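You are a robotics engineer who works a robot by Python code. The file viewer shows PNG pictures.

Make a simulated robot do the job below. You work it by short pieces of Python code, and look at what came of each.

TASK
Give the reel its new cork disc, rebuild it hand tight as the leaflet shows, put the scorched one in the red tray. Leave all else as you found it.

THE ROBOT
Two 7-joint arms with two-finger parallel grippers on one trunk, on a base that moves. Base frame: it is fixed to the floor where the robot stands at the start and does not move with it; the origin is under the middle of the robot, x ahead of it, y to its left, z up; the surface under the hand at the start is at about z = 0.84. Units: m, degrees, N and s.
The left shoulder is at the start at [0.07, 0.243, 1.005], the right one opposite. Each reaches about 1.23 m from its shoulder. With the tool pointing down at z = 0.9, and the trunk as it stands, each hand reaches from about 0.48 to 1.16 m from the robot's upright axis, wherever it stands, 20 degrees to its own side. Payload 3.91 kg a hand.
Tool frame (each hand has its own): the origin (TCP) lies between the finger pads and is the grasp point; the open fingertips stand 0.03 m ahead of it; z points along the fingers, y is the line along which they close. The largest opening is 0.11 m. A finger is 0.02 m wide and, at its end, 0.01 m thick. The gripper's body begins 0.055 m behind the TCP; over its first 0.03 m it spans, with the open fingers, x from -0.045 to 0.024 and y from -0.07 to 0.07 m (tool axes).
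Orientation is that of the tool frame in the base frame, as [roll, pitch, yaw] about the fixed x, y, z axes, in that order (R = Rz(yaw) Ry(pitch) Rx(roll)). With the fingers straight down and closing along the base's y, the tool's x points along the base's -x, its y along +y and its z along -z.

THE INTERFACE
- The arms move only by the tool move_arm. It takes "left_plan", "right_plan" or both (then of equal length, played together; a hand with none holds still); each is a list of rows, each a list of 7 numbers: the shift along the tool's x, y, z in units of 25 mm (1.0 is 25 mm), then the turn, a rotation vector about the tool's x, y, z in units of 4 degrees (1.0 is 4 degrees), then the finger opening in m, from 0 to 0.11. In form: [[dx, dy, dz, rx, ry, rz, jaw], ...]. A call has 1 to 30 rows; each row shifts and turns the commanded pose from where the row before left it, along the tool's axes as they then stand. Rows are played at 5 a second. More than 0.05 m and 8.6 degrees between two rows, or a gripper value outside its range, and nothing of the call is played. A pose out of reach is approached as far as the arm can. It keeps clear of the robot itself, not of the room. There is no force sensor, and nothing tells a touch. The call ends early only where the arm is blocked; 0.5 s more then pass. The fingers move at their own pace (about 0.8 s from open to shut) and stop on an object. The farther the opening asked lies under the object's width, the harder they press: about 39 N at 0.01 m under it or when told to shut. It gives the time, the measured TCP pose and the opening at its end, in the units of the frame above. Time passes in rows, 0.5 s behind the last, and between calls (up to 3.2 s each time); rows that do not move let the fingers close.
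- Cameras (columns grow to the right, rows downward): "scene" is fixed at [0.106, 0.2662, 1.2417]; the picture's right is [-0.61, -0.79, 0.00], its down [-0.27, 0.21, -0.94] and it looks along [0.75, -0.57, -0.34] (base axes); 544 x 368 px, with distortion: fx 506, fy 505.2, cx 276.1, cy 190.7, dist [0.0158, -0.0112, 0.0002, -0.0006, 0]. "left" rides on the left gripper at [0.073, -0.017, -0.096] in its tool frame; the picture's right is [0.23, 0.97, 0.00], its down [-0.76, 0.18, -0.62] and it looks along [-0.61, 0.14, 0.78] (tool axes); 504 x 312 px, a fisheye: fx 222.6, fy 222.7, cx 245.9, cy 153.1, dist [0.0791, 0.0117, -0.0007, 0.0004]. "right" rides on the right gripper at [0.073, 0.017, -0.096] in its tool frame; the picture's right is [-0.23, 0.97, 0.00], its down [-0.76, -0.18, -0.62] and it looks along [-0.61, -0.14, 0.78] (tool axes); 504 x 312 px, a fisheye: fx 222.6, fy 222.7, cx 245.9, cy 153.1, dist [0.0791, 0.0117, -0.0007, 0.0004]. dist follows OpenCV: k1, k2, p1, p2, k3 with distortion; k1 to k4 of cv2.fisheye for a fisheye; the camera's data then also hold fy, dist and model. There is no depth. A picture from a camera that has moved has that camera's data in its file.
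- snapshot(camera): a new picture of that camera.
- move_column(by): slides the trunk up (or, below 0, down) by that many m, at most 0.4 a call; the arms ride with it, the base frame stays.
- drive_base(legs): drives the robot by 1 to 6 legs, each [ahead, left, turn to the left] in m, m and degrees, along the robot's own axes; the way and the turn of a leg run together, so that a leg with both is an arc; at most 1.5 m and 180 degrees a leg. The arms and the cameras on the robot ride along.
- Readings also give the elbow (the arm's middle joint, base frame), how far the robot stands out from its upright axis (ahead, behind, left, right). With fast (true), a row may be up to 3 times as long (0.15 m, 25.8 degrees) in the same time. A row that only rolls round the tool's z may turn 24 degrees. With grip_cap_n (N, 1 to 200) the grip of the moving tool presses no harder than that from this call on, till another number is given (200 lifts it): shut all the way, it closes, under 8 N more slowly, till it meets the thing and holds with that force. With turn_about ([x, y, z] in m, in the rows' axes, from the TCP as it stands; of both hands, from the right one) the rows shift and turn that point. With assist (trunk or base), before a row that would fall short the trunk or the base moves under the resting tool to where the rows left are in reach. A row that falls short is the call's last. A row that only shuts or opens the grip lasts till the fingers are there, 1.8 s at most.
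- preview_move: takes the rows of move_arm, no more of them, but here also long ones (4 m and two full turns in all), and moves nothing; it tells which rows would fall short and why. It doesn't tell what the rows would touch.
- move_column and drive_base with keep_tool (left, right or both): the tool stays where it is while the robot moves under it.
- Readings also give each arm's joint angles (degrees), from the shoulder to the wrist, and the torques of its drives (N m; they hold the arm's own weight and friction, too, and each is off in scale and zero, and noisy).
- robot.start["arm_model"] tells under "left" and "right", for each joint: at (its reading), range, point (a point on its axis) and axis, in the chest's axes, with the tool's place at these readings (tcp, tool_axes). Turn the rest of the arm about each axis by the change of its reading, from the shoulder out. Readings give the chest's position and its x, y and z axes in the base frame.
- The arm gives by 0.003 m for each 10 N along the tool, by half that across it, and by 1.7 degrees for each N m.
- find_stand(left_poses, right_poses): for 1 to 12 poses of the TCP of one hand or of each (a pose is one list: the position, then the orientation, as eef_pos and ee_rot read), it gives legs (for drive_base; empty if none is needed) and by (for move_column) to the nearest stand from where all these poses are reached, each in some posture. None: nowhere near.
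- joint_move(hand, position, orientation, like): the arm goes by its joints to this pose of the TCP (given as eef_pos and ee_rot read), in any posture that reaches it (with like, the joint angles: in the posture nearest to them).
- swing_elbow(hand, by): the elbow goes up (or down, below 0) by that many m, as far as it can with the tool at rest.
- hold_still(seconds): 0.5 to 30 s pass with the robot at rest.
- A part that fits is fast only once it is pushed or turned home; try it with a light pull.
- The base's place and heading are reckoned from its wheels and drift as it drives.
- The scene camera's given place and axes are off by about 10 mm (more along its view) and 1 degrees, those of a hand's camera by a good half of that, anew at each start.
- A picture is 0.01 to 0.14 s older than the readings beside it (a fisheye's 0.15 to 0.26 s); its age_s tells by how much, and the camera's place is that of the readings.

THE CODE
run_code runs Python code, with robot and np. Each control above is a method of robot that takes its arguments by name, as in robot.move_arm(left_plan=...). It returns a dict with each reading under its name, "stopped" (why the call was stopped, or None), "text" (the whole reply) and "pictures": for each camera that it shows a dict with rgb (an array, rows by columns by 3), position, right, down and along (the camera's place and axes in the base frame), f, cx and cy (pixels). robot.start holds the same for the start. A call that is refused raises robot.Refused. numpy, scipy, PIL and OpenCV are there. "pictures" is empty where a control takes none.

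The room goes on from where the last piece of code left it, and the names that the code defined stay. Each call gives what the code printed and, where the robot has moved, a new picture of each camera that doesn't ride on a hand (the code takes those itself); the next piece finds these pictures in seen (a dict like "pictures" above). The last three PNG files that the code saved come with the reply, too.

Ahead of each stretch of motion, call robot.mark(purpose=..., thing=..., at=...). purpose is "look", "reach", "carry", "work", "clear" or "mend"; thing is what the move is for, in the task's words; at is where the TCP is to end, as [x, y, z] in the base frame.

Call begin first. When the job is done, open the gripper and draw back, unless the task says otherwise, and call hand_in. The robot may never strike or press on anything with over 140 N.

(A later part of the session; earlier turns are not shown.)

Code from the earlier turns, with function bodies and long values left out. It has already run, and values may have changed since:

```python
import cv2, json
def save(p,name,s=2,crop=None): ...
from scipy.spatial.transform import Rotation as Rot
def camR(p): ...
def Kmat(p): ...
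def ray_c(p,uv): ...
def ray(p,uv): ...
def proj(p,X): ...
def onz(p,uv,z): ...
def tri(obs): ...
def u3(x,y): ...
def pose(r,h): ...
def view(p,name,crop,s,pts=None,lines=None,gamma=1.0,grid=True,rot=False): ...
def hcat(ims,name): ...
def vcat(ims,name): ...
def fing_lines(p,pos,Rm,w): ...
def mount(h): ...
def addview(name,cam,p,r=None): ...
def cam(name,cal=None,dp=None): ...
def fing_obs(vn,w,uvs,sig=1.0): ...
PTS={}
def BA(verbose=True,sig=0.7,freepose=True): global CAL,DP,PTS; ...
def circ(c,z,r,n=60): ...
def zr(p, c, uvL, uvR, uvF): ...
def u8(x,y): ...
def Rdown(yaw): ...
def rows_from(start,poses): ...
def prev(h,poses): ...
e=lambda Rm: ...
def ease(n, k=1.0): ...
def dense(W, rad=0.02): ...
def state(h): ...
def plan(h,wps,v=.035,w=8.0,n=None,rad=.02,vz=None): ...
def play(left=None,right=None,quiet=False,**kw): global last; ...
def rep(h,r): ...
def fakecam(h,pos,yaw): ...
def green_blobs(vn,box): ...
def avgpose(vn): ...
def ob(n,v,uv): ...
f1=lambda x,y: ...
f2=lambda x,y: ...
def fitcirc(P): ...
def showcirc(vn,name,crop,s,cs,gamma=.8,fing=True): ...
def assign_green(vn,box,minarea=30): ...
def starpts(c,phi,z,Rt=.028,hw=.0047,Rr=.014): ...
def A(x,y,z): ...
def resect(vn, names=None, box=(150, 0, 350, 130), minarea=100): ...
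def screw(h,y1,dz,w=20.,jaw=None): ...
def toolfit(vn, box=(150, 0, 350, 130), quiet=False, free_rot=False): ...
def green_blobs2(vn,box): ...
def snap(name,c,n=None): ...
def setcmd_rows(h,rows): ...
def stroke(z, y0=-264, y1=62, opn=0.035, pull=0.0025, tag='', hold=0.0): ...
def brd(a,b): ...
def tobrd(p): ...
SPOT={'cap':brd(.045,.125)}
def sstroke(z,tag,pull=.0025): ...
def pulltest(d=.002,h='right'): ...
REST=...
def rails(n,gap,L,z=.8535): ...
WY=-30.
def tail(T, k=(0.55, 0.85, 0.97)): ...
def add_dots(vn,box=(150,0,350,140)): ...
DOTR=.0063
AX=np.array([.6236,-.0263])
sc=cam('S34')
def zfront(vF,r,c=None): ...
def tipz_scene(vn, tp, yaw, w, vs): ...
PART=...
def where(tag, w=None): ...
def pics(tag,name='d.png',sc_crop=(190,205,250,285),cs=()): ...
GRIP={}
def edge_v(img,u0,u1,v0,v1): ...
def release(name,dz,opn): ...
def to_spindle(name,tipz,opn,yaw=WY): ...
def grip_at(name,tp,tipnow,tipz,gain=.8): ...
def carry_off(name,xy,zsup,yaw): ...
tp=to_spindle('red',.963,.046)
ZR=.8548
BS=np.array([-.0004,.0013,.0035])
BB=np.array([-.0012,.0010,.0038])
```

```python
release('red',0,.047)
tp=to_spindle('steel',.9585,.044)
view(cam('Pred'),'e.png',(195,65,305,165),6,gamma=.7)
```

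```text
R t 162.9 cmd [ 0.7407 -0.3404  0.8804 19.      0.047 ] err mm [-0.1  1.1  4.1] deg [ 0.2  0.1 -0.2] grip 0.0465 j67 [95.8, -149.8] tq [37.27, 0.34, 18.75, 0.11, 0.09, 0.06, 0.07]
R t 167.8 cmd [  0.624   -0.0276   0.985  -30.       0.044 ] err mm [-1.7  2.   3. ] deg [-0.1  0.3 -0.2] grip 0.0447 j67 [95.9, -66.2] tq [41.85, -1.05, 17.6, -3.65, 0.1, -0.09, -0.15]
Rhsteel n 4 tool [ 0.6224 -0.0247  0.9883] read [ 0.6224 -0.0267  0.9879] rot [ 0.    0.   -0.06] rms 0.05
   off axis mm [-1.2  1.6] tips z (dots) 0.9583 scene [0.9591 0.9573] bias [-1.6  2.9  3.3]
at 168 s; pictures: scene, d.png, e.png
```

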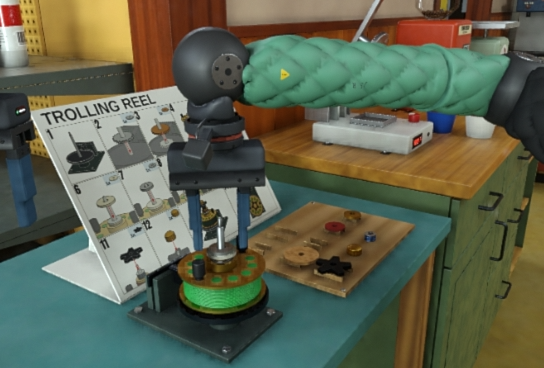

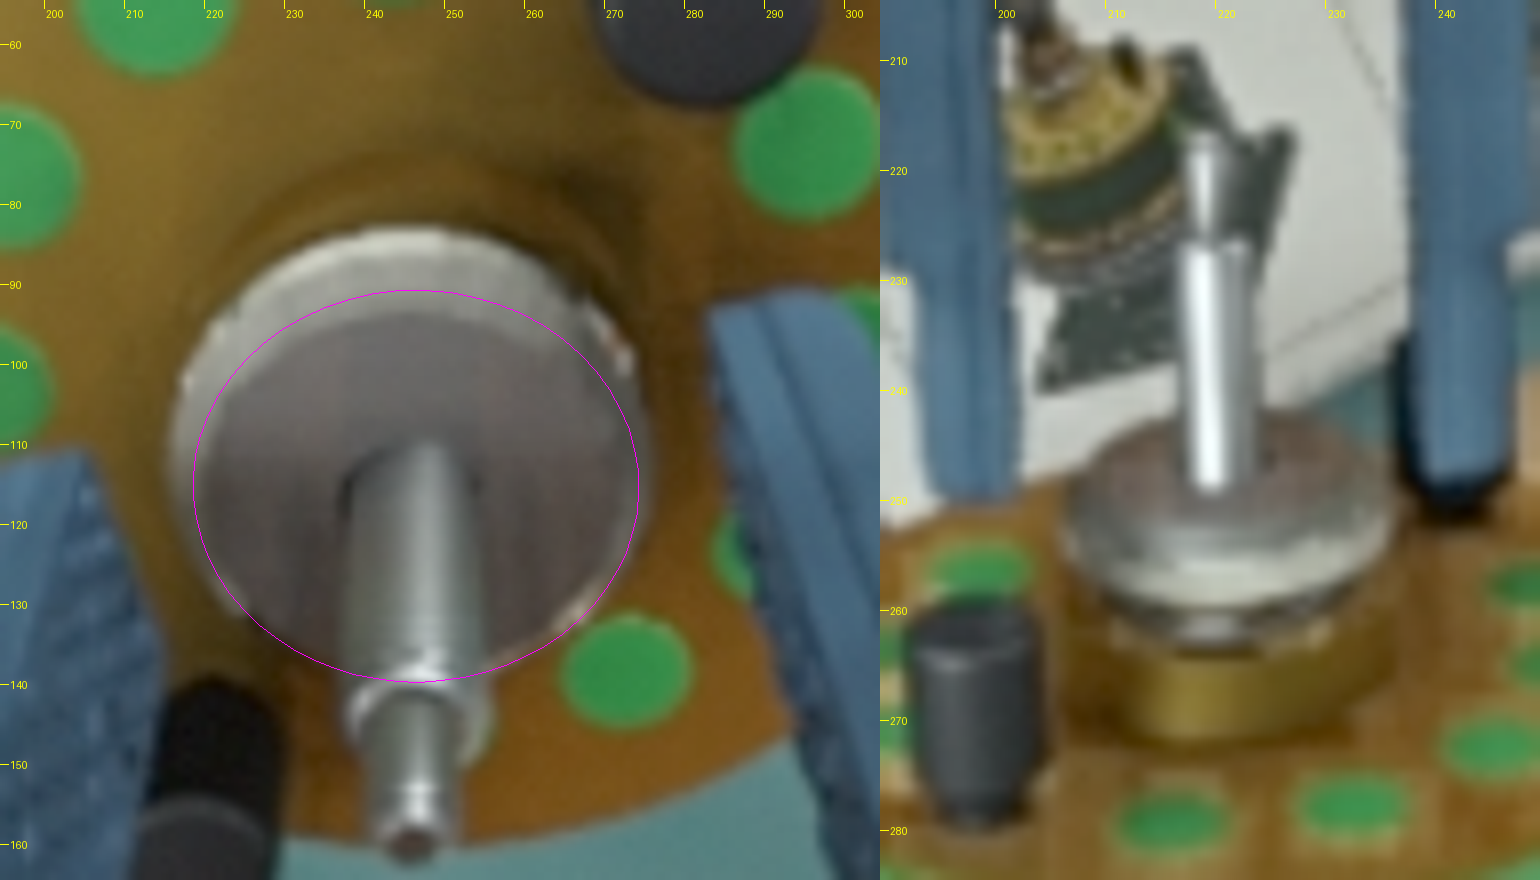

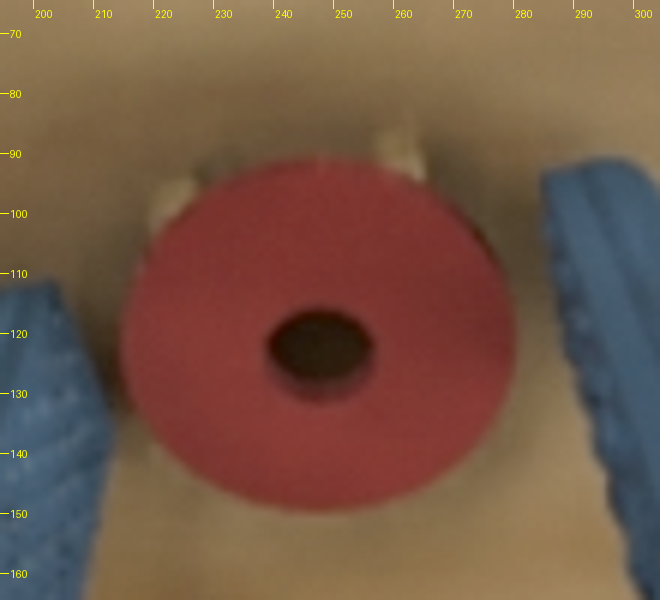

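```python
PART['steel']['r']=.016
grip_at('steel',tp,.9583,.9522,gain=.7)
```

```text
R t 169.9 cmd [  0.6249  -0.0287   0.9789 -30.       0.    ] err mm [-0.3  2.2  4. ] deg [-0.1  0.1 -0.1] grip 0.0288 j67 [95.8, -66.2] tq [41.8, -0.75, 17.41, -2.76, 0.33, -0.05, -0.05]
Rgsteel n 5 tool [ 0.6247 -0.0275  0.9825] read [ 0.6245 -0.0269  0.9825] rot [-0.01  0.01  0.6 ] rms 0.06
   off axis mm [ 1.1 -1.2] tips z (dots) 0.9525 scene [0.9529 0.9524] bias [-0.1  1.2  3.6]
   width 0.0288 expected 0.0308
at 170 s; pictures: scene, d.png
```

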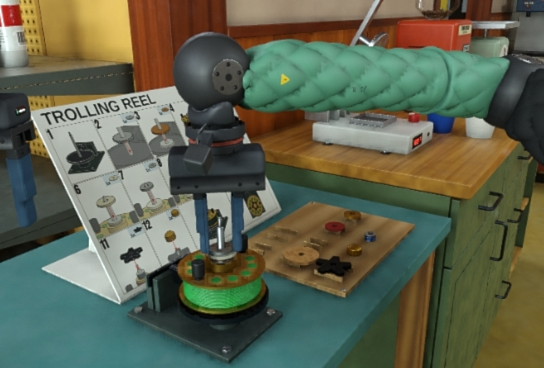

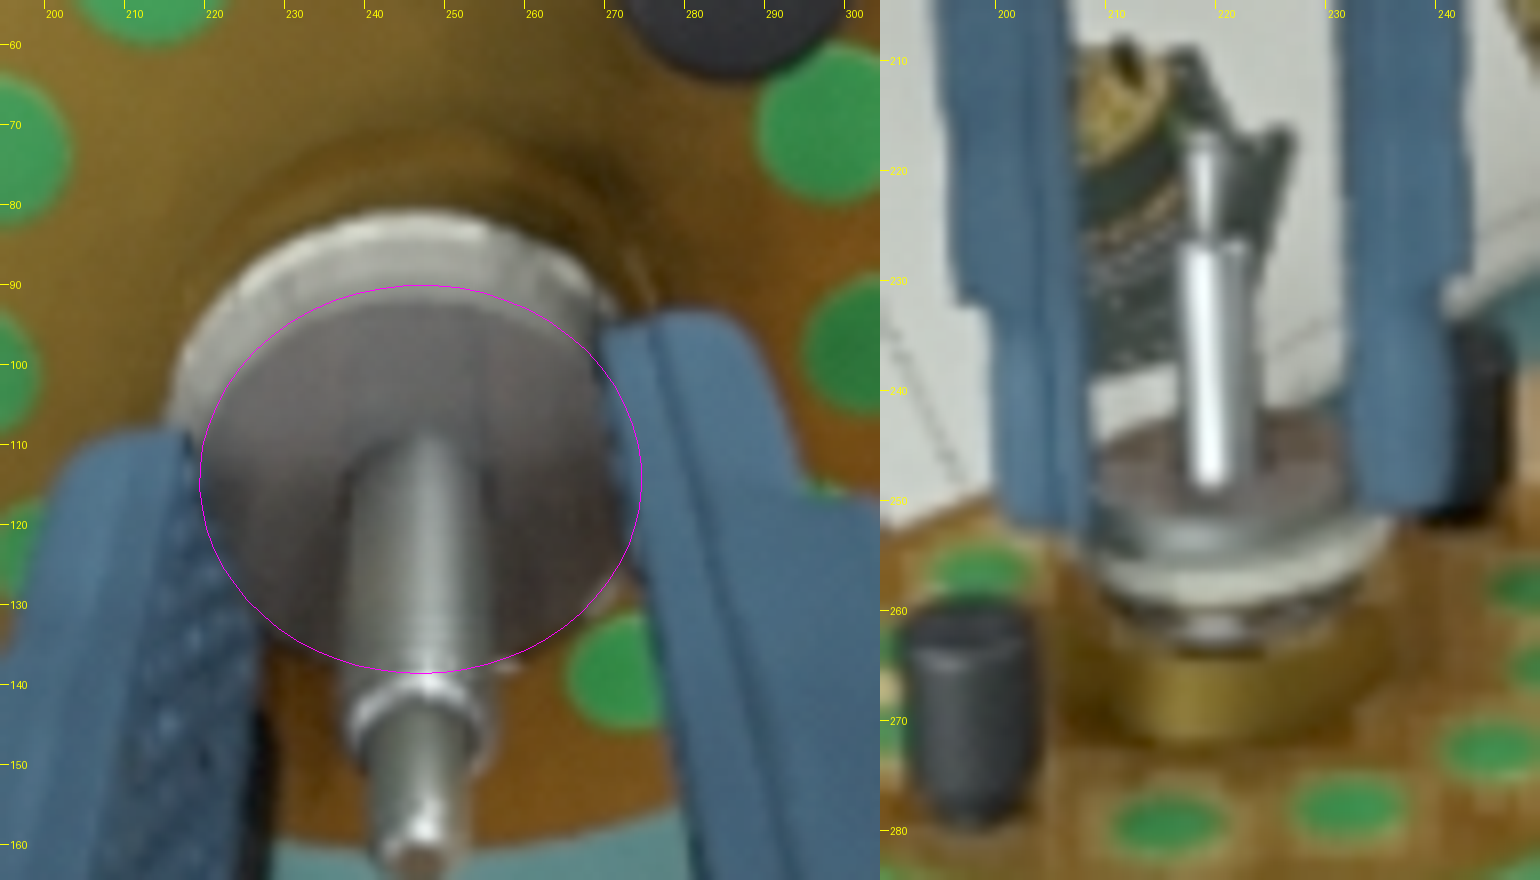

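```python
PART['steel']['r']=.0153
import inspect
def carry_off(name,xy,zsup,yaw):
    s=state('right'); tp=GRIP[name][1]; hang=tp[2]-PART[name]['zb']; s0=s.copy(); ty=Rdown(s[3])[:2,1]; s0[:2]+=ty*((AX-tp[:2])@ty)*.7
    ztop=.997+hang+.006-BS[2]
    zc=zsup+hang-BB[2]-.0004; c=np.array(xy)-BB[:2]
    robot.mark(purpose='carry',thing=name+' to the parts board',at=[float(xy[0]),float(xy[1]),float(zsup+hang)])
    T1=plan('right',[(s0[0],s0[1],s[2]+.003,s[3],0),(s0[0],s0[1],ztop+.02,s[3],0),(c[0],c[1],ztop-.01,yaw,0),(c[0],c[1],zc+.010,yaw,0)],v=.036,vz=.02,rad=[.001,.02,.07])
    T=np.r_[T1,[(c[0],c[1],zc+d,yaw,0) for d in(.005,.002,.0005,0)]]
    r=play(right=T); snap('Rp'+name,'right',1); snap('Sp'+name,'scene'); snap('Lp'+name,'left',1)
    print('   target z',round(zsup+hang,4),'read',r['right_eef_pos'][2],'rows',len(T))
    q=proj(sc,(*xy,zsup))[0].round().astype(int)
    hcat([view(cam('Rg'+name),None,(195,65,305,165),6,gamma=.7),view(cam('Rp'+name),None,(195,65,305,165),6,gamma=.7),view(cam('Sp'+name),None,(q[0]-25,q[1]-35,q[0]+25,q[1]+15),10,gamma=.7)],'d.png')
    view(cam('Sp'+name),'e.png',(195,210,245,280),9,gamma=.7)
SPOT['steel']=REST['B']; carry_off('steel',REST['B'],ZR,19)
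```

```text
R t 174.7 cmd [ 0.7199 -0.2751  0.8818 19.      0.    ] err mm [0.3 1.4 4.2] deg [ 0.1 -0.1 -0.2] grip 0.0288 j67 [96.3, -142.2] tq [36.31, 0.68, 17.64, -0.48, -0.03, 0.1, -0.05]
   target z 0.886 read 0.886 rows 24
at 175 s; pictures: scene, d.png, e.png
```

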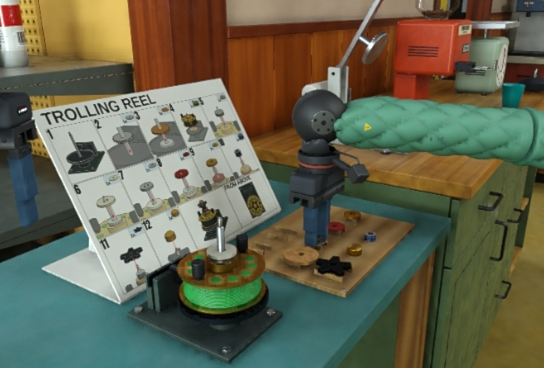

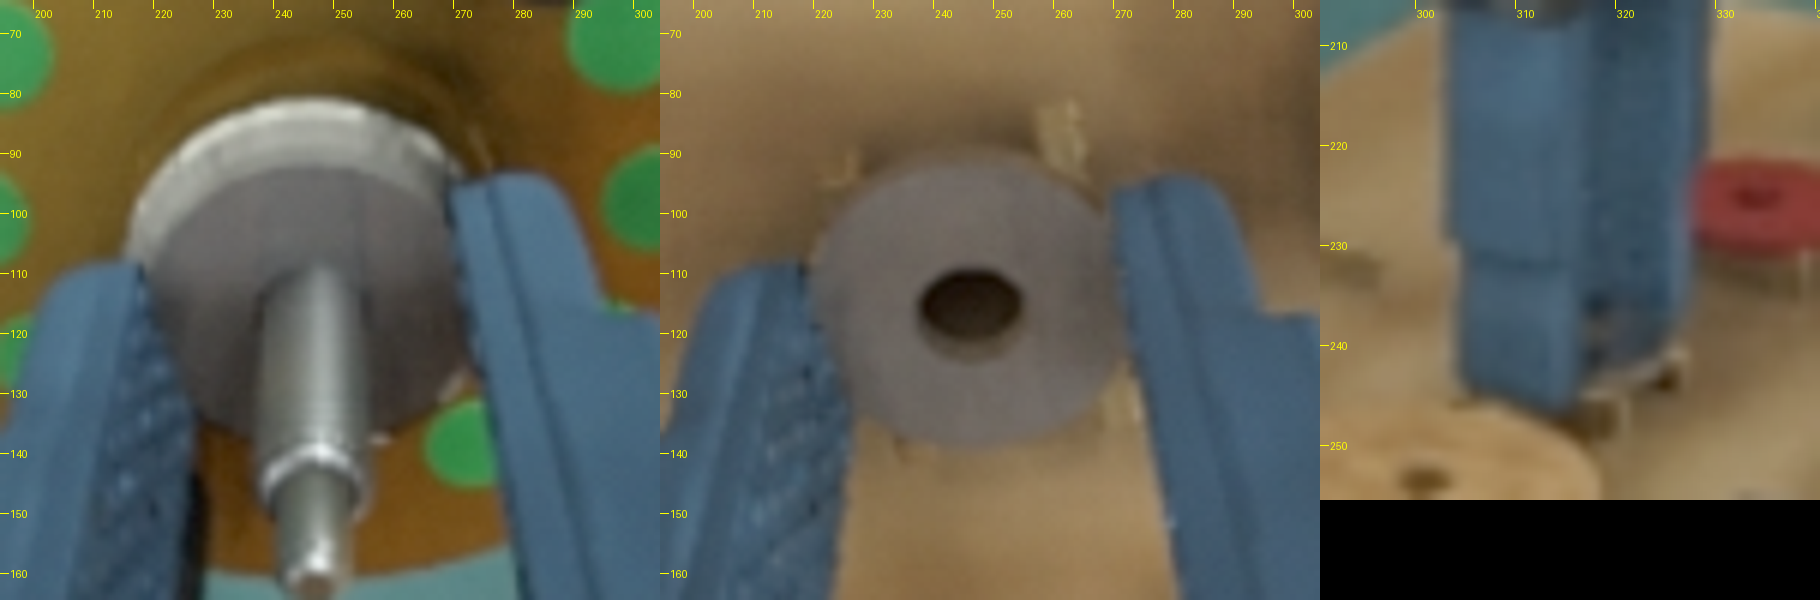

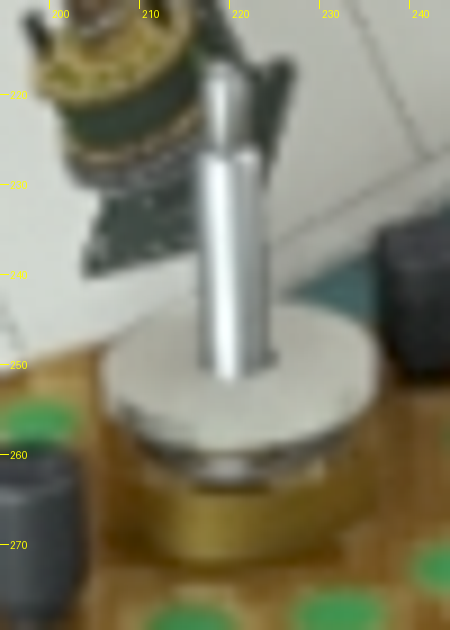

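```python
release('steel',-.0003,.041)
BS=np.array([-.0004,.0014,.0034])
tp=to_spindle('white',.9462,.049)
view(cam('Psteel'),'e.png',(195,65,305,165),6,gamma=.7)
```

```text
R t 176.3 cmd [ 0.7199 -0.2751  0.8815 19.      0.041 ] err mm [-2.2  0.4  4. ] deg [ 0.2  0.1 -0.2] grip 0.0406 j67 [96.3, -142.2] tq [38.96, 0.05, 18.92, -0.94, 0.11, 0.08, -0.04]
R t 180.7 cmd [  0.624   -0.0277   0.9728 -30.       0.049 ] err mm [-0.6  1.9  2.4] deg [-0.4  0.1 -0. ] grip 0.0479 j67 [96.2, -65.9] tq [41.44, -0.95, 18.19, -4.39, 0.05, -0.01, -0.19]
Rhwhite n 4 tool [ 0.6235 -0.0251  0.976 ] read [ 0.6235 -0.0263  0.9753] rot [0.  0.  0.5] rms 0.04
   off axis mm [-0.1  1.2] tips z (dots) 0.946 scene [0.946  0.9466] bias [-0.5  2.6  3.2]
at 181 s; pictures: scene, d.png, e.png
```

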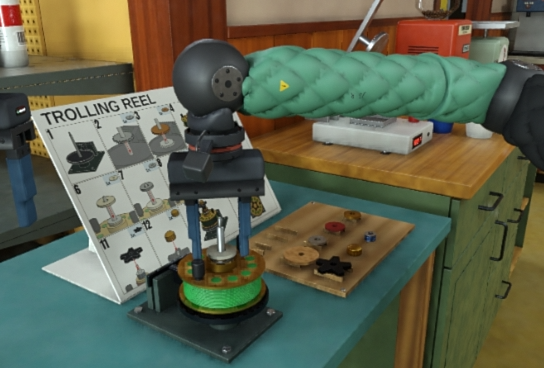

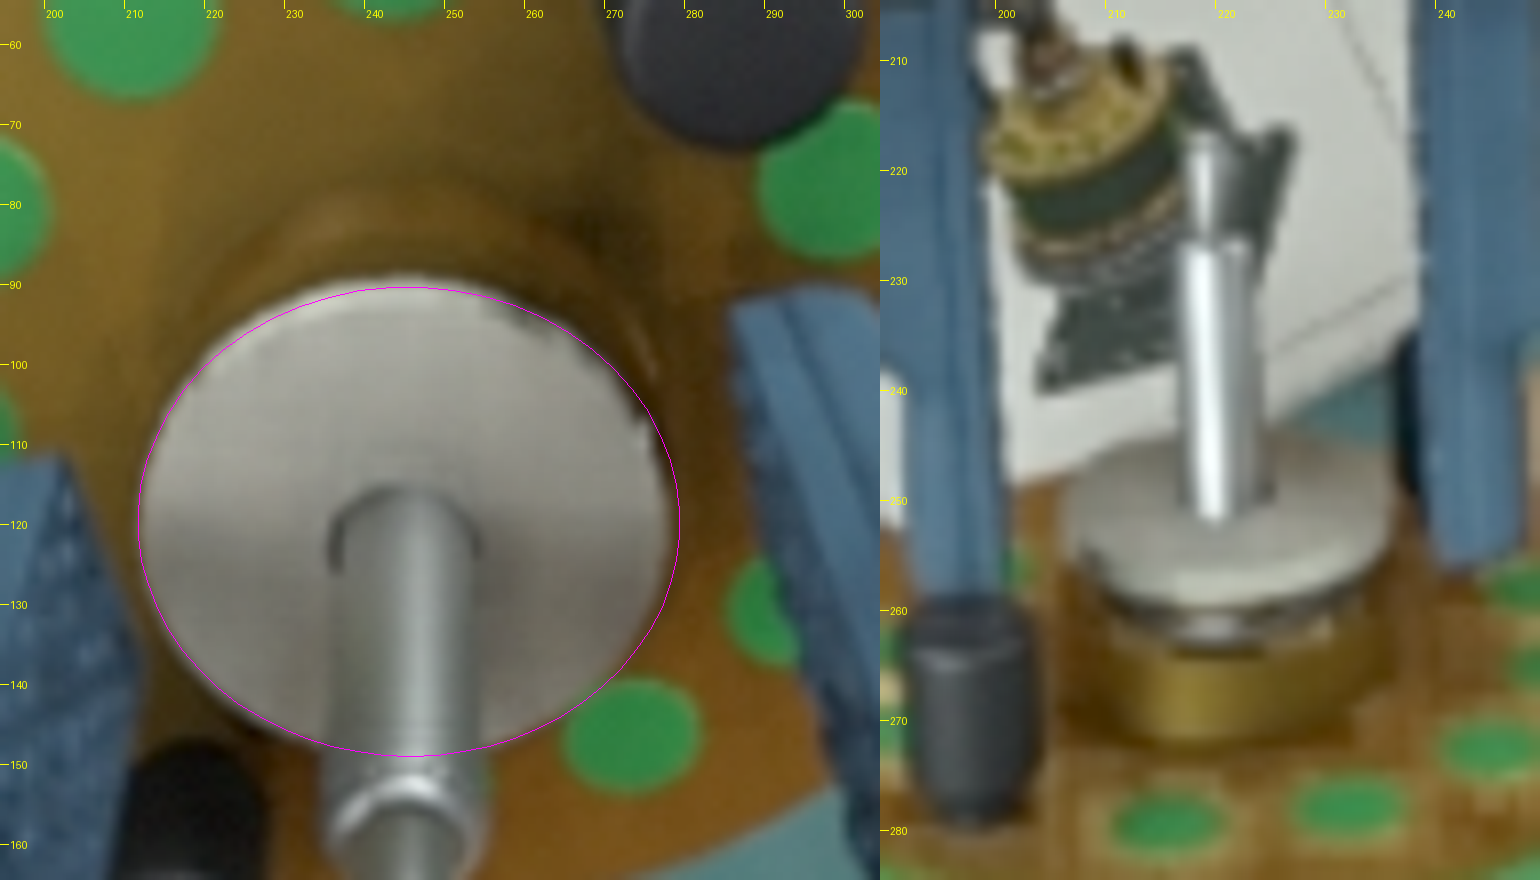

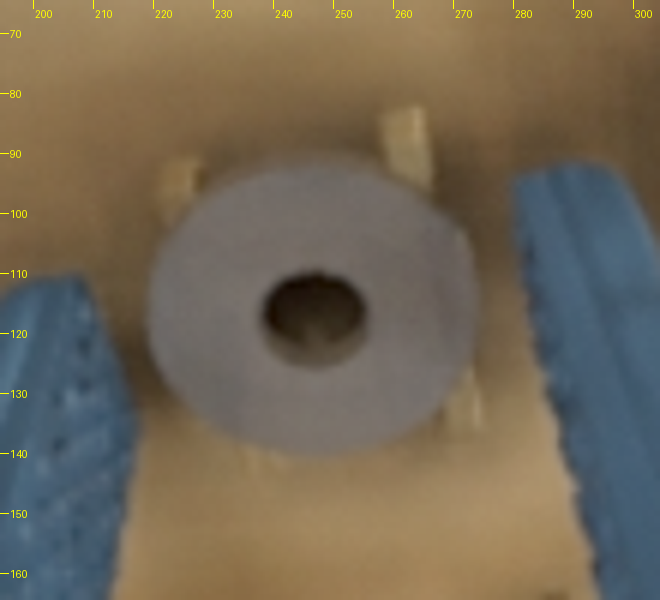

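```python
def close_here(name):
    s=state('right'); r=play(right=[(*s[:4],0.)]); GRIP[name]=(state('right'),where('g'+name)); print('   width',last['right_grip_width'],'expected',2*PART[name]['r']-.0016)
    return abs(last['right_grip_width']-(2*PART[name]['r']-.0016))<.0025
PART['white']['r']=.019
if close_here('white'):
    SPOT['white']=REST['E']; carry_off('white',REST['E'],ZR,19)
else: pics('gwhite')
```

```text
R t 181.9 cmd [  0.624   -0.0277   0.9728 -30.       0.    ] err mm [-1.   2.3  2.6] deg [-0.1 -0.  -0. ] grip 0.0346 j67 [96.1, -65.9] tq [42.48, -0.83, 17.94, -3.76, -0.06, -0.22, -0.06]
Rgwhite n 5 tool [ 0.6238 -0.0259  0.9761] read [ 0.6231 -0.0258  0.9755] rot [-0.01  0.01  0.63] rms 0.05
   off axis mm [0.2 0.4] tips z (dots) 0.9461 scene [0.9463 0.9462] bias [-0.2  1.8  3.3]
   width 0.0346 expected 0.0364
R t 187.2 cmd [ 0.7638 -0.1856  0.8792 19.      0.    ] err mm [-0.5  1.5  5.1] deg [ 0.2  0.1 -0.1] grip 0.0346 j67 [96.2, -138.3] tq [41.69, -0.21, 17.36, -0.94, 0.17, -0.14, -0.09]
   target z 0.8834 read 0.8843 rows 22
at 187 s; pictures: scene, d.png, e.png
```

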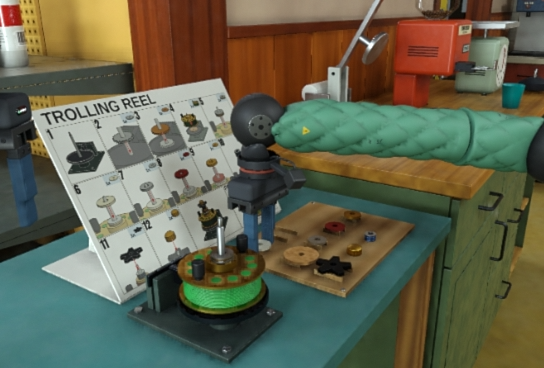

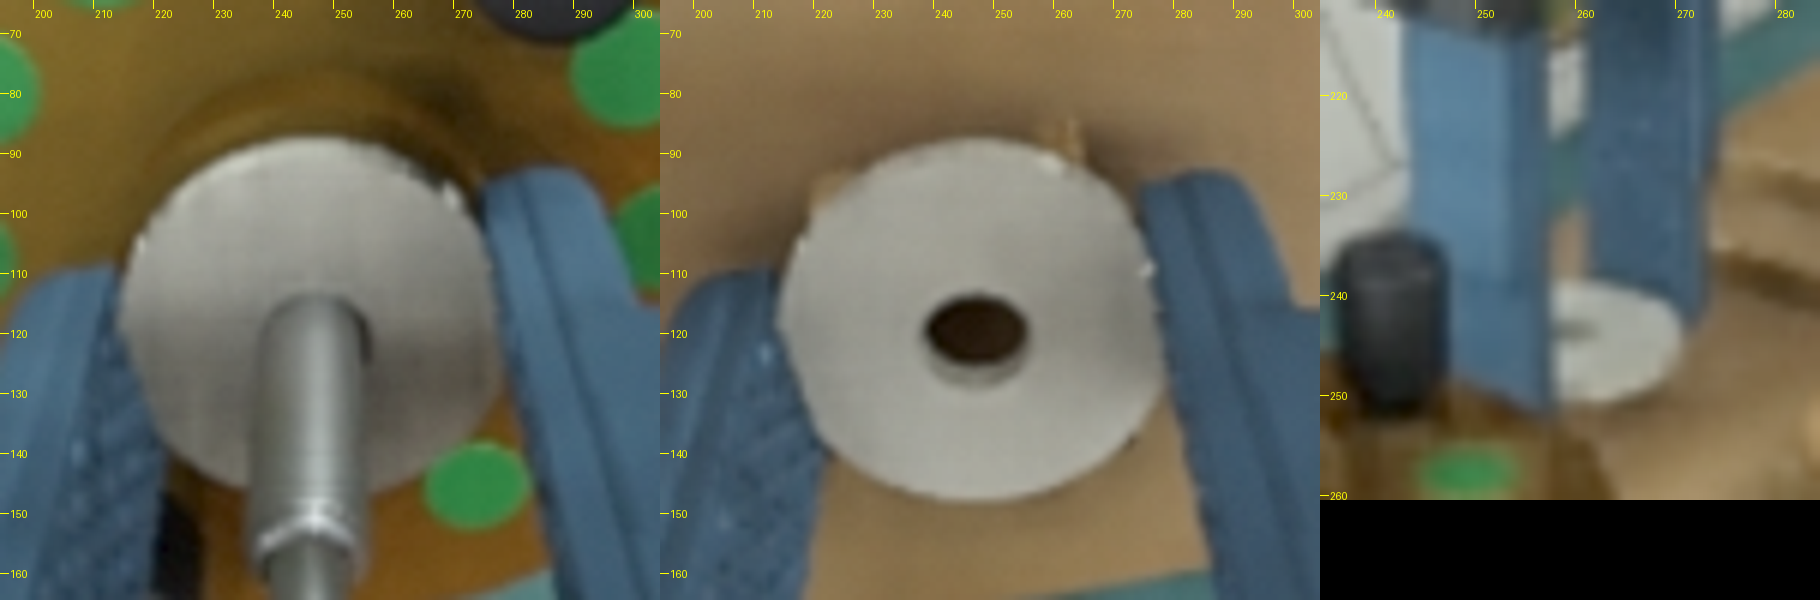

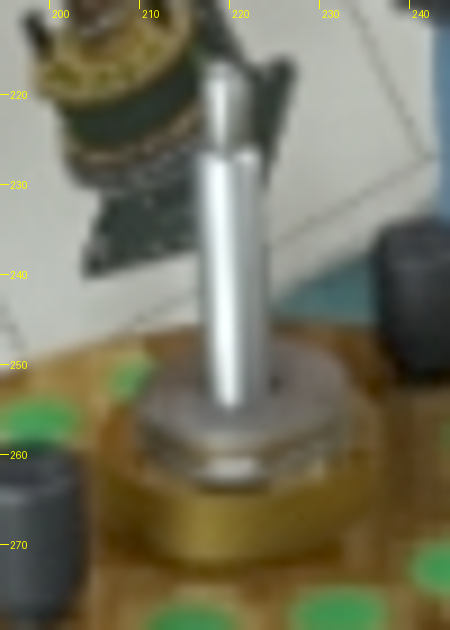

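```python
PART['white']['r']=.0183
release('white',0,.047)
PART['bearing']['r']=.015
tp=to_spindle('bearing',.9422,.042)
view(cam('Pwhite'),'e.png',(195,65,305,165),6,gamma=.7)
```

```text
R t 187.9 cmd [ 0.7638 -0.1856  0.8792 19.      0.047 ] err mm [-1.3 -0.1  2.9] deg [ 0.2  0.2 -0.1] grip 0.0466 j67 [96.2, -138.2] tq [43.83, 0.99, 19.39, 0.1, 0.0, 0.09, -0.08]
R t 192.4 cmd [  0.624   -0.0277   0.9688 -30.       0.042 ] err mm [-0.9  4.1  4.3] deg [ 0.2  0.1 -0. ] grip 0.0421 j67 [95.8, -65.7] tq [41.91, 1.11, 17.89, -3.51, -0.16, 0.04, -0.11]
Rhbearing n 4 tool [ 0.6226 -0.0248  0.973 ] read [ 0.6233 -0.0247  0.9721] rot [ 0.   -0.    0.62] rms 0.08
   off axis mm [-1.   1.5] tips z (dots) 0.943 scene [0.9458 0.943 ] bias [-1.4  2.9  4.2]
at 192 s; pictures: scene, d.png, e.png
```

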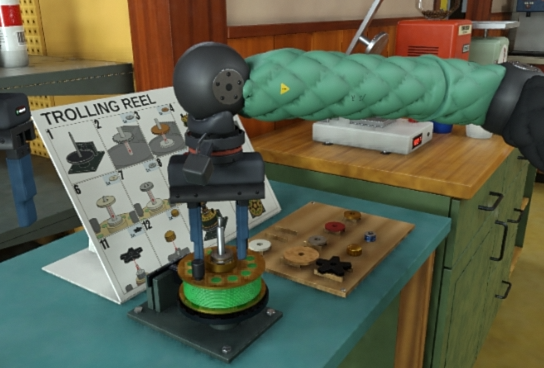

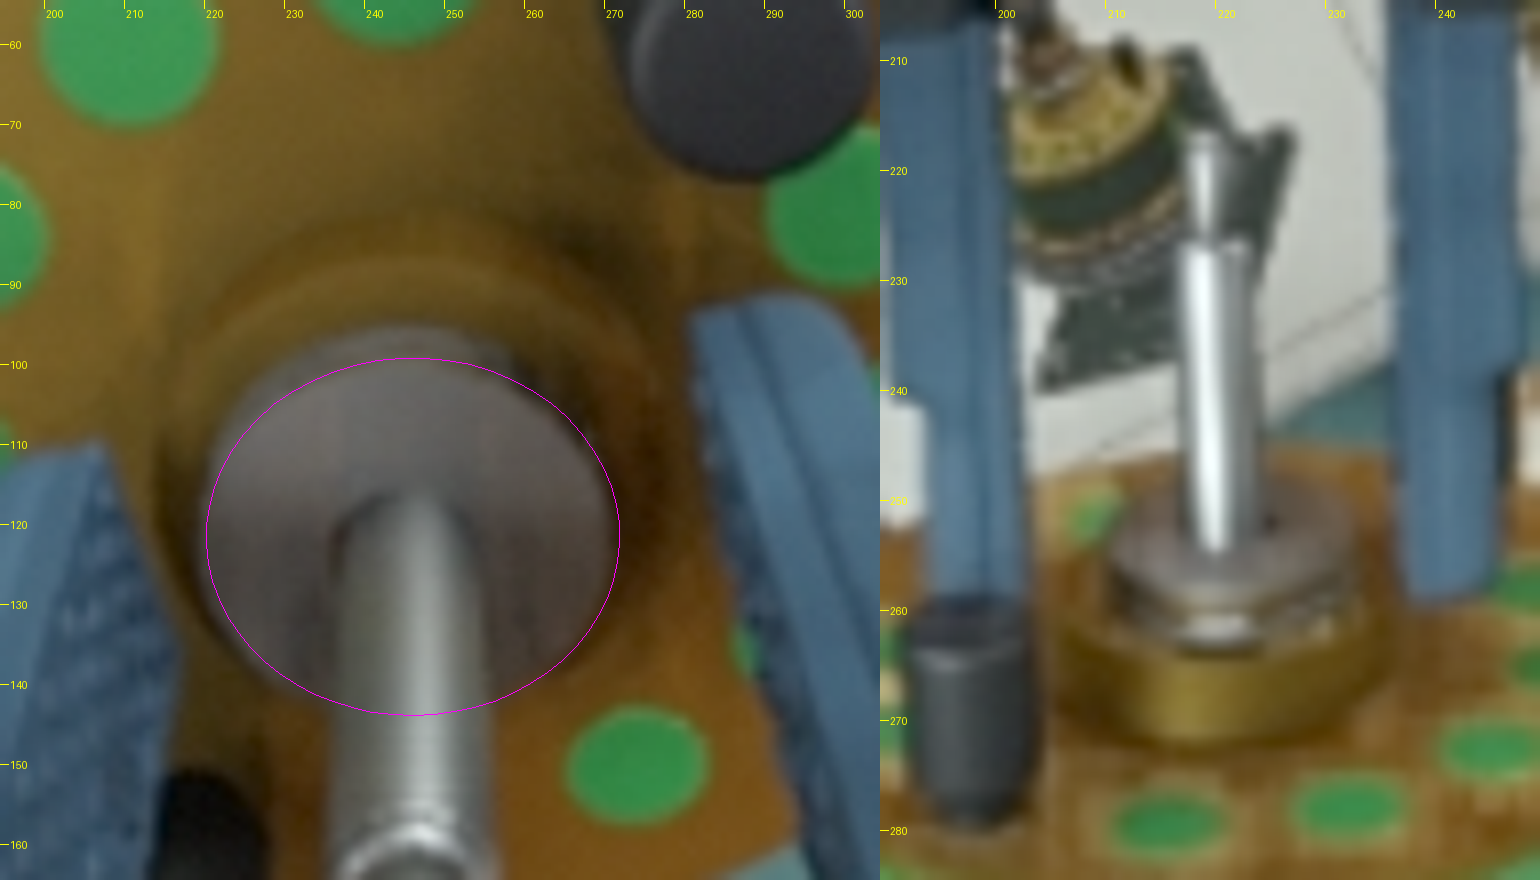

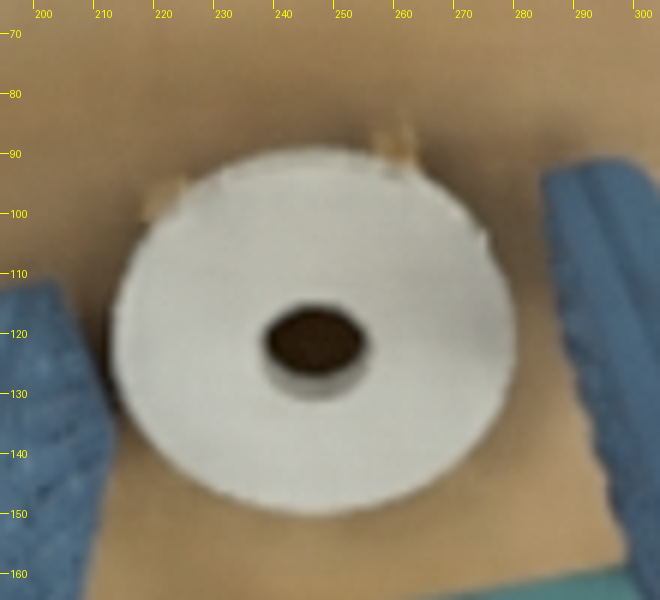

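```python
s=state('right'); g=s[:3]+np.array([.0002,-.0005,-.001])
r=play(right=[(*g,WY,.042),(*g,WY,0.)]); GRIP['bearing']=(state('right'),where('gbearing')); print(last['right_grip_width'])
if abs(last['right_grip_width']-.0284)<.0025:
    SPOT['bearing']=brd(.18,.195); carry_off('bearing',SPOT['bearing'],.8462,WY)
else: pics('gbearing')
```

```text
R t 193.3 cmd [  0.6242  -0.0282   0.9678 -30.       0.    ] err mm [-0.4  3.4  3.5] deg [-0.1  0.2 -0.2] grip 0.0369 j67 [95.9, -65.8] tq [40.96, -1.21, 17.41, -3.71, -0.1, -0.13, -0.15]
Rgbearing n 1 tool [ 0.6247 -0.0273  0.9719] read [ 0.6231 -0.0256  0.9706] rot [-0.   -0.    0.24] rms 0.0
   off axis mm [ 1.1 -1. ] tips z (dots) 0.9419 scene [0.9421 0.9406] bias [0.5 0.9 4.1]
0.0369
at 193 s; pictures: scene, d.png
```

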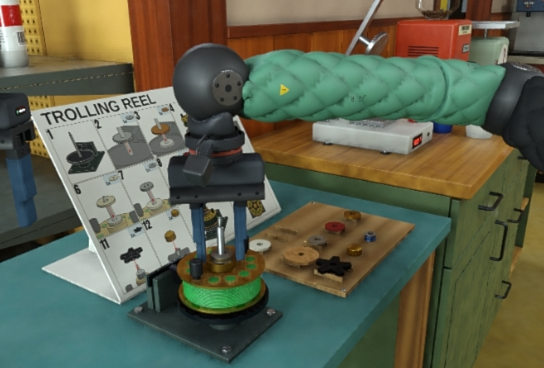

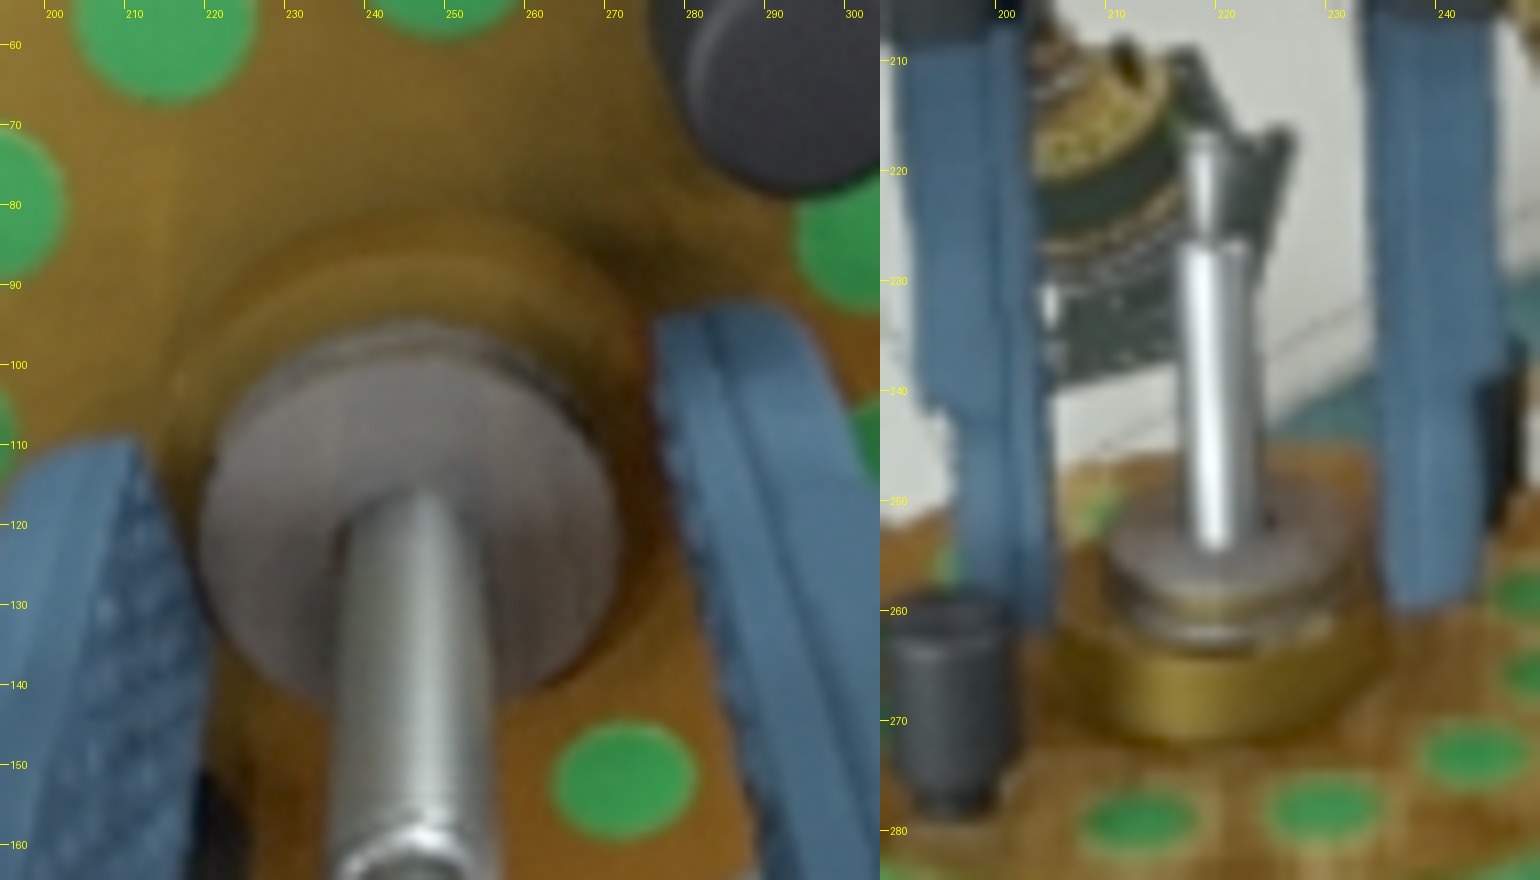

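```python
GD0={n:PTS[n].copy() for n in PTS if n[0]=='g'}
def spool_angle(vn,box=(150,0,350,165)):
    c=cam(vn); an=[]
    for u,w,n in green_blobs2(vn,box):
        X=onz(c,(u,w),.9307)[0]; ar=cv2.contourArea(proj(c,circ(X[:2],X[2],DOTR,24)).astype(np.float32))
        if n>.88*ar:
            d=X[:2]-AX; a=np.degrees(np.arctan2(d[1],d[0])); a0=np.array([np.degrees(np.arctan2(*(p[:2]-AX)[::-1])) for p in GD0.values()])
            e=(a-a0+180)%360-180; k=e[np.abs(e).argmin()]
            if abs(k)<14: an.append(k)
    return np.median(an)
def set_spool(phi):
    Rz=Rot.from_euler('z',phi,degrees=True).as_matrix()[:2,:2]
    for n,p in GD0.items(): PTS[n]=np.r_[AX+Rz@(p[:2]-AX),p[2]]
phi=spool_angle('Rgbearing'); print(phi); set_spool(phi); toolfit('Rgbearing')
robot.mark(purpose='mend',thing='grip the bearing 2 mm higher',at=[float(AX[0]),float(AX[1]),.973])
s=state('right'); g=s[:3]+np.array([0,0,.002])
r=play(right=[(*s[:4],.042),(*g,WY,.042),(*g,WY,0.)]); snap('Rgbearing','right',1); set_spool(spool_angle('Rgbearing')); GRIP['bearing']=(state('right'),where('gbearing')); print(last['right_grip_width'])
pics('gbearing')
```

```text
-4.8536558265214325
Rgbearing n 3 tool [ 0.6229 -0.0259  0.9711] read [ 0.6231 -0.0256  0.9706] rot [ 0.   0.  -0.5] rms 0.02
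R t 195.3 cmd [  0.6242  -0.0282   0.9698 -30.       0.    ] err mm [-0.4  1.5  3.4] deg [-0.   0.1 -0.2] grip 0.0273 j67 [96.0, -65.9] tq [42.17, 0.06, 17.89, -4.22, -0.04, 0.0, -0.04]
Rgbearing n 5 tool [ 0.6234 -0.0262  0.9732] read [ 0.6234 -0.0259  0.9729] rot [-0.01  0.02 -0.37] rms 0.1
   off axis mm [-0.2  0.1] tips z (dots) 0.9432 scene [0.9436 0.9437] bias [-0.8  2.   3.4]
0.0273
at 195 s; pictures: scene, d.png
```

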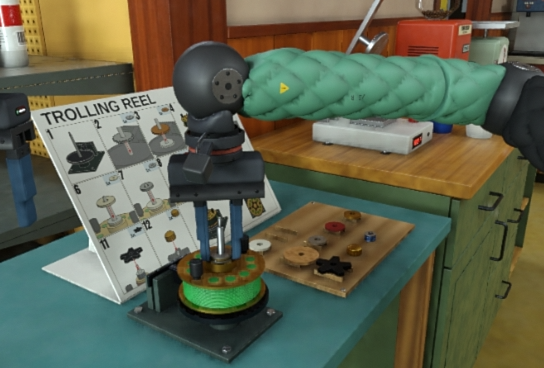

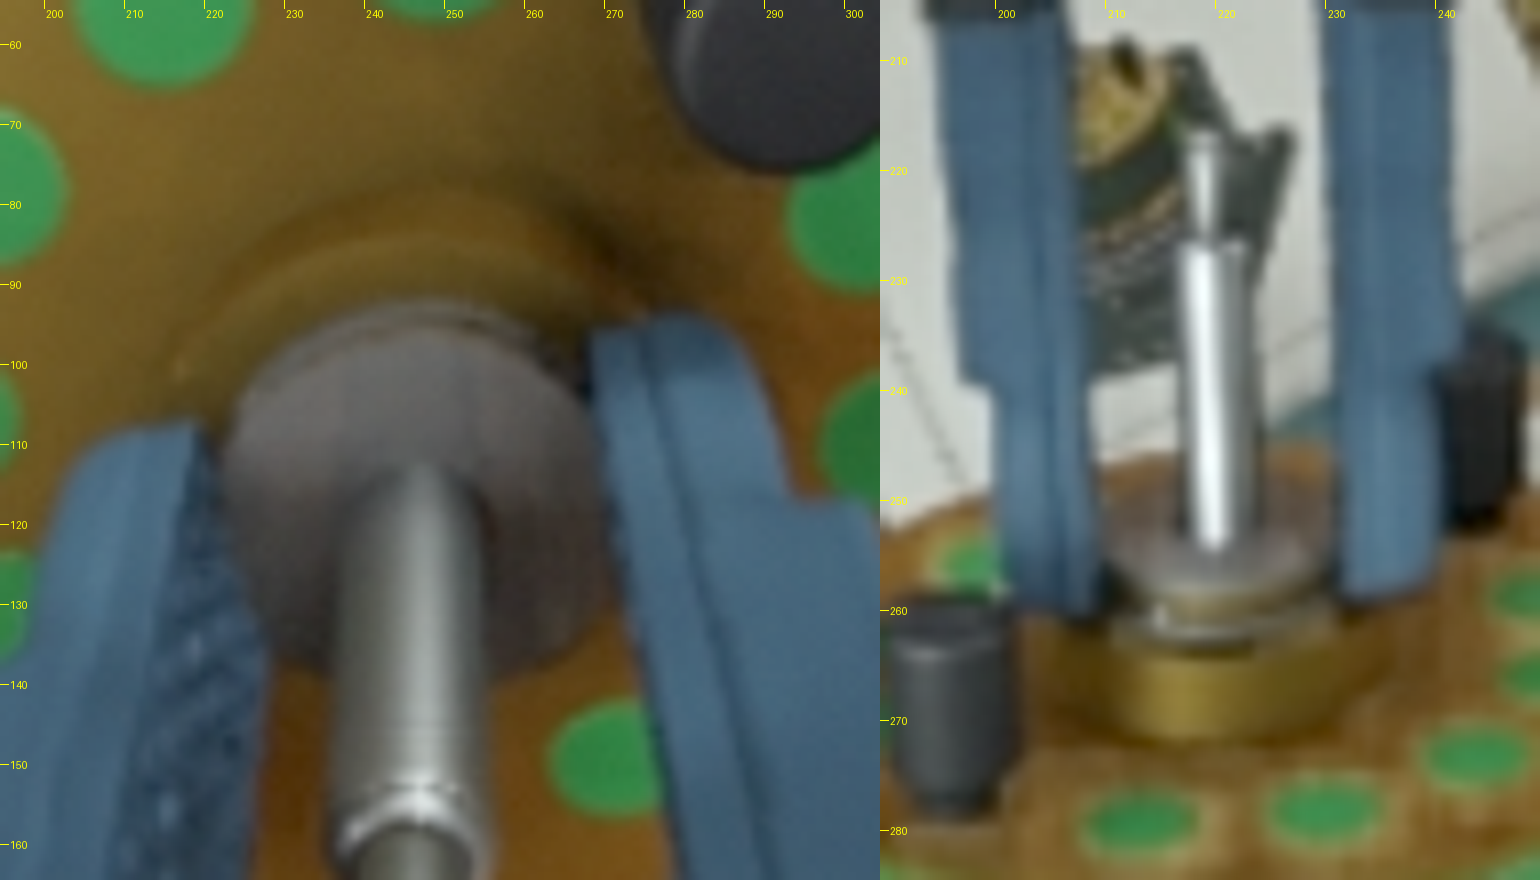

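```python
PART['bearing'].update(r=.0145,zb=.941)
SPOT['bearing']=brd(.18,.195); carry_off('bearing',SPOT['bearing'],.8462,WY)
```

```text
R t 201.0 cmd [  0.8086  -0.3288   0.8742 -30.       0.    ] err mm [-0.6  0.4  6.1] deg [-0.   0.1 -0.1] grip 0.0272 j67 [94.8, -104.8] tq [40.14, -1.07, 18.93, -0.77, 0.19, -0.03, -0.07]
   target z 0.8784 read 0.8803 rows 28
at 201 s; pictures: scene, d.png, e.png
```

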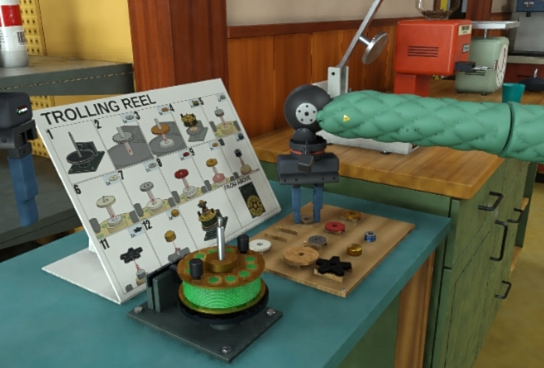

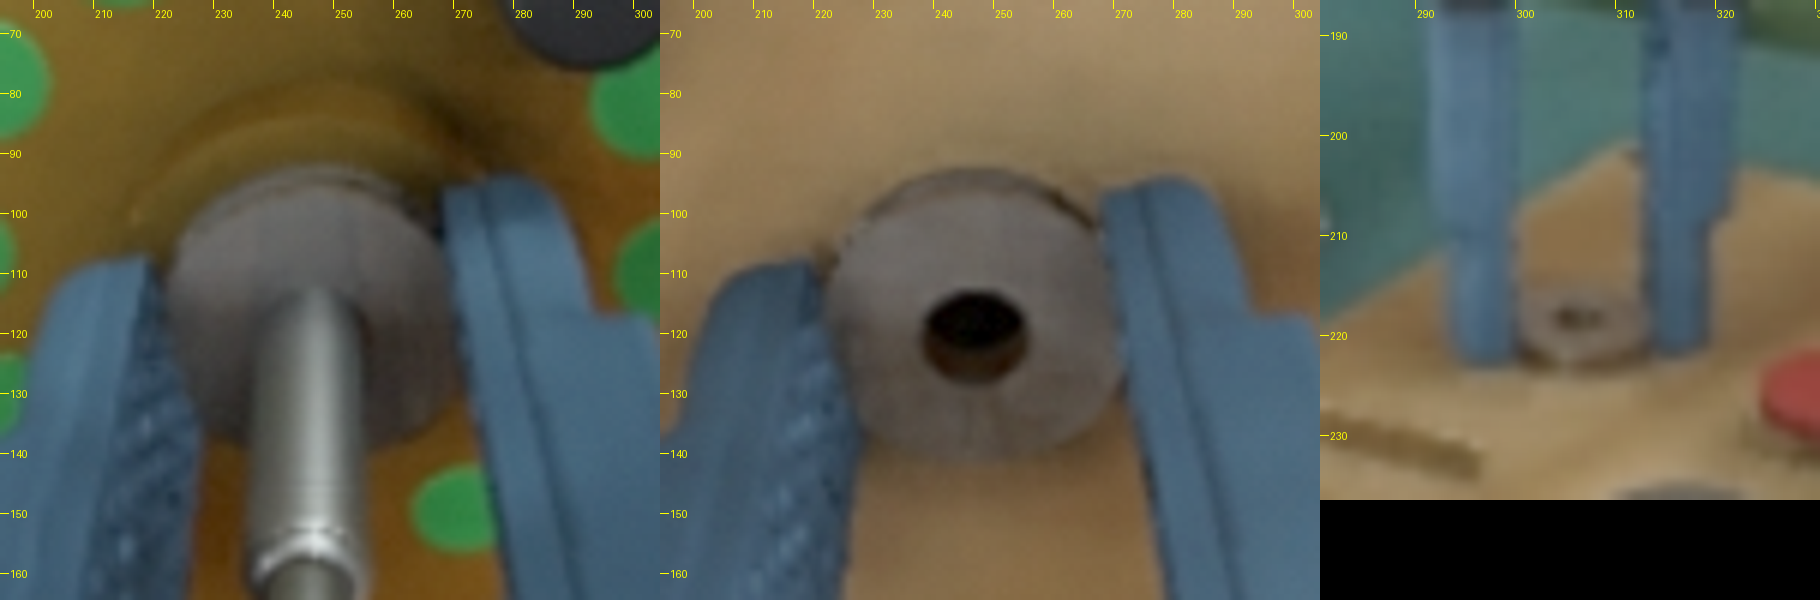

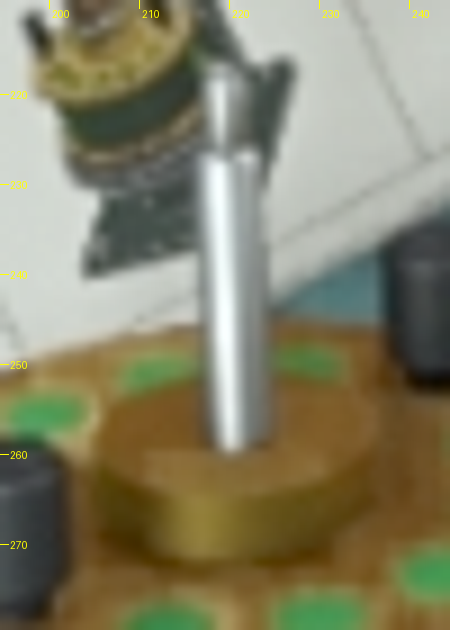

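```python
release('bearing',-.0005,.041)
BS=np.array([-.0005,.0018,.0034]); PART['spool'].update(r=.0195)
tp=to_spindle('spool',.9335,.050)
view(cam('Pbearing'),'e.png',(195,65,305,165),6,gamma=.7)
```

```text
R t 201.7 cmd [  0.8086  -0.3288   0.8737 -30.       0.041 ] err mm [-2.9  1.   4.6] deg [ 0.1  0.1 -0.1] grip 0.0407 j67 [94.7, -104.6] tq [39.09, -2.14, 17.81, -0.39, -0.02, -0.48, -0.09]
R t 206.2 cmd [  0.6241  -0.0281   0.9601 -30.       0.05  ] err mm [0.3 1.9 4.3] deg [-0.2  0.3 -0.3] grip 0.05 j67 [95.6, -65.6] tq [42.03, -0.99, 17.8, -3.29, -0.08, -0.16, -0.16]
Rhspool n 1 tool [ 0.6224 -0.0269  0.9632] read [ 0.6235 -0.0264  0.963 ] rot [-0.    0.    0.02] rms 0.0
   off axis mm [-1.2 -0.6] tips z (dots) 0.9332 scene None bias [-1.7  1.2  3.1]
at 206 s; pictures: scene, d.png, e.png
```

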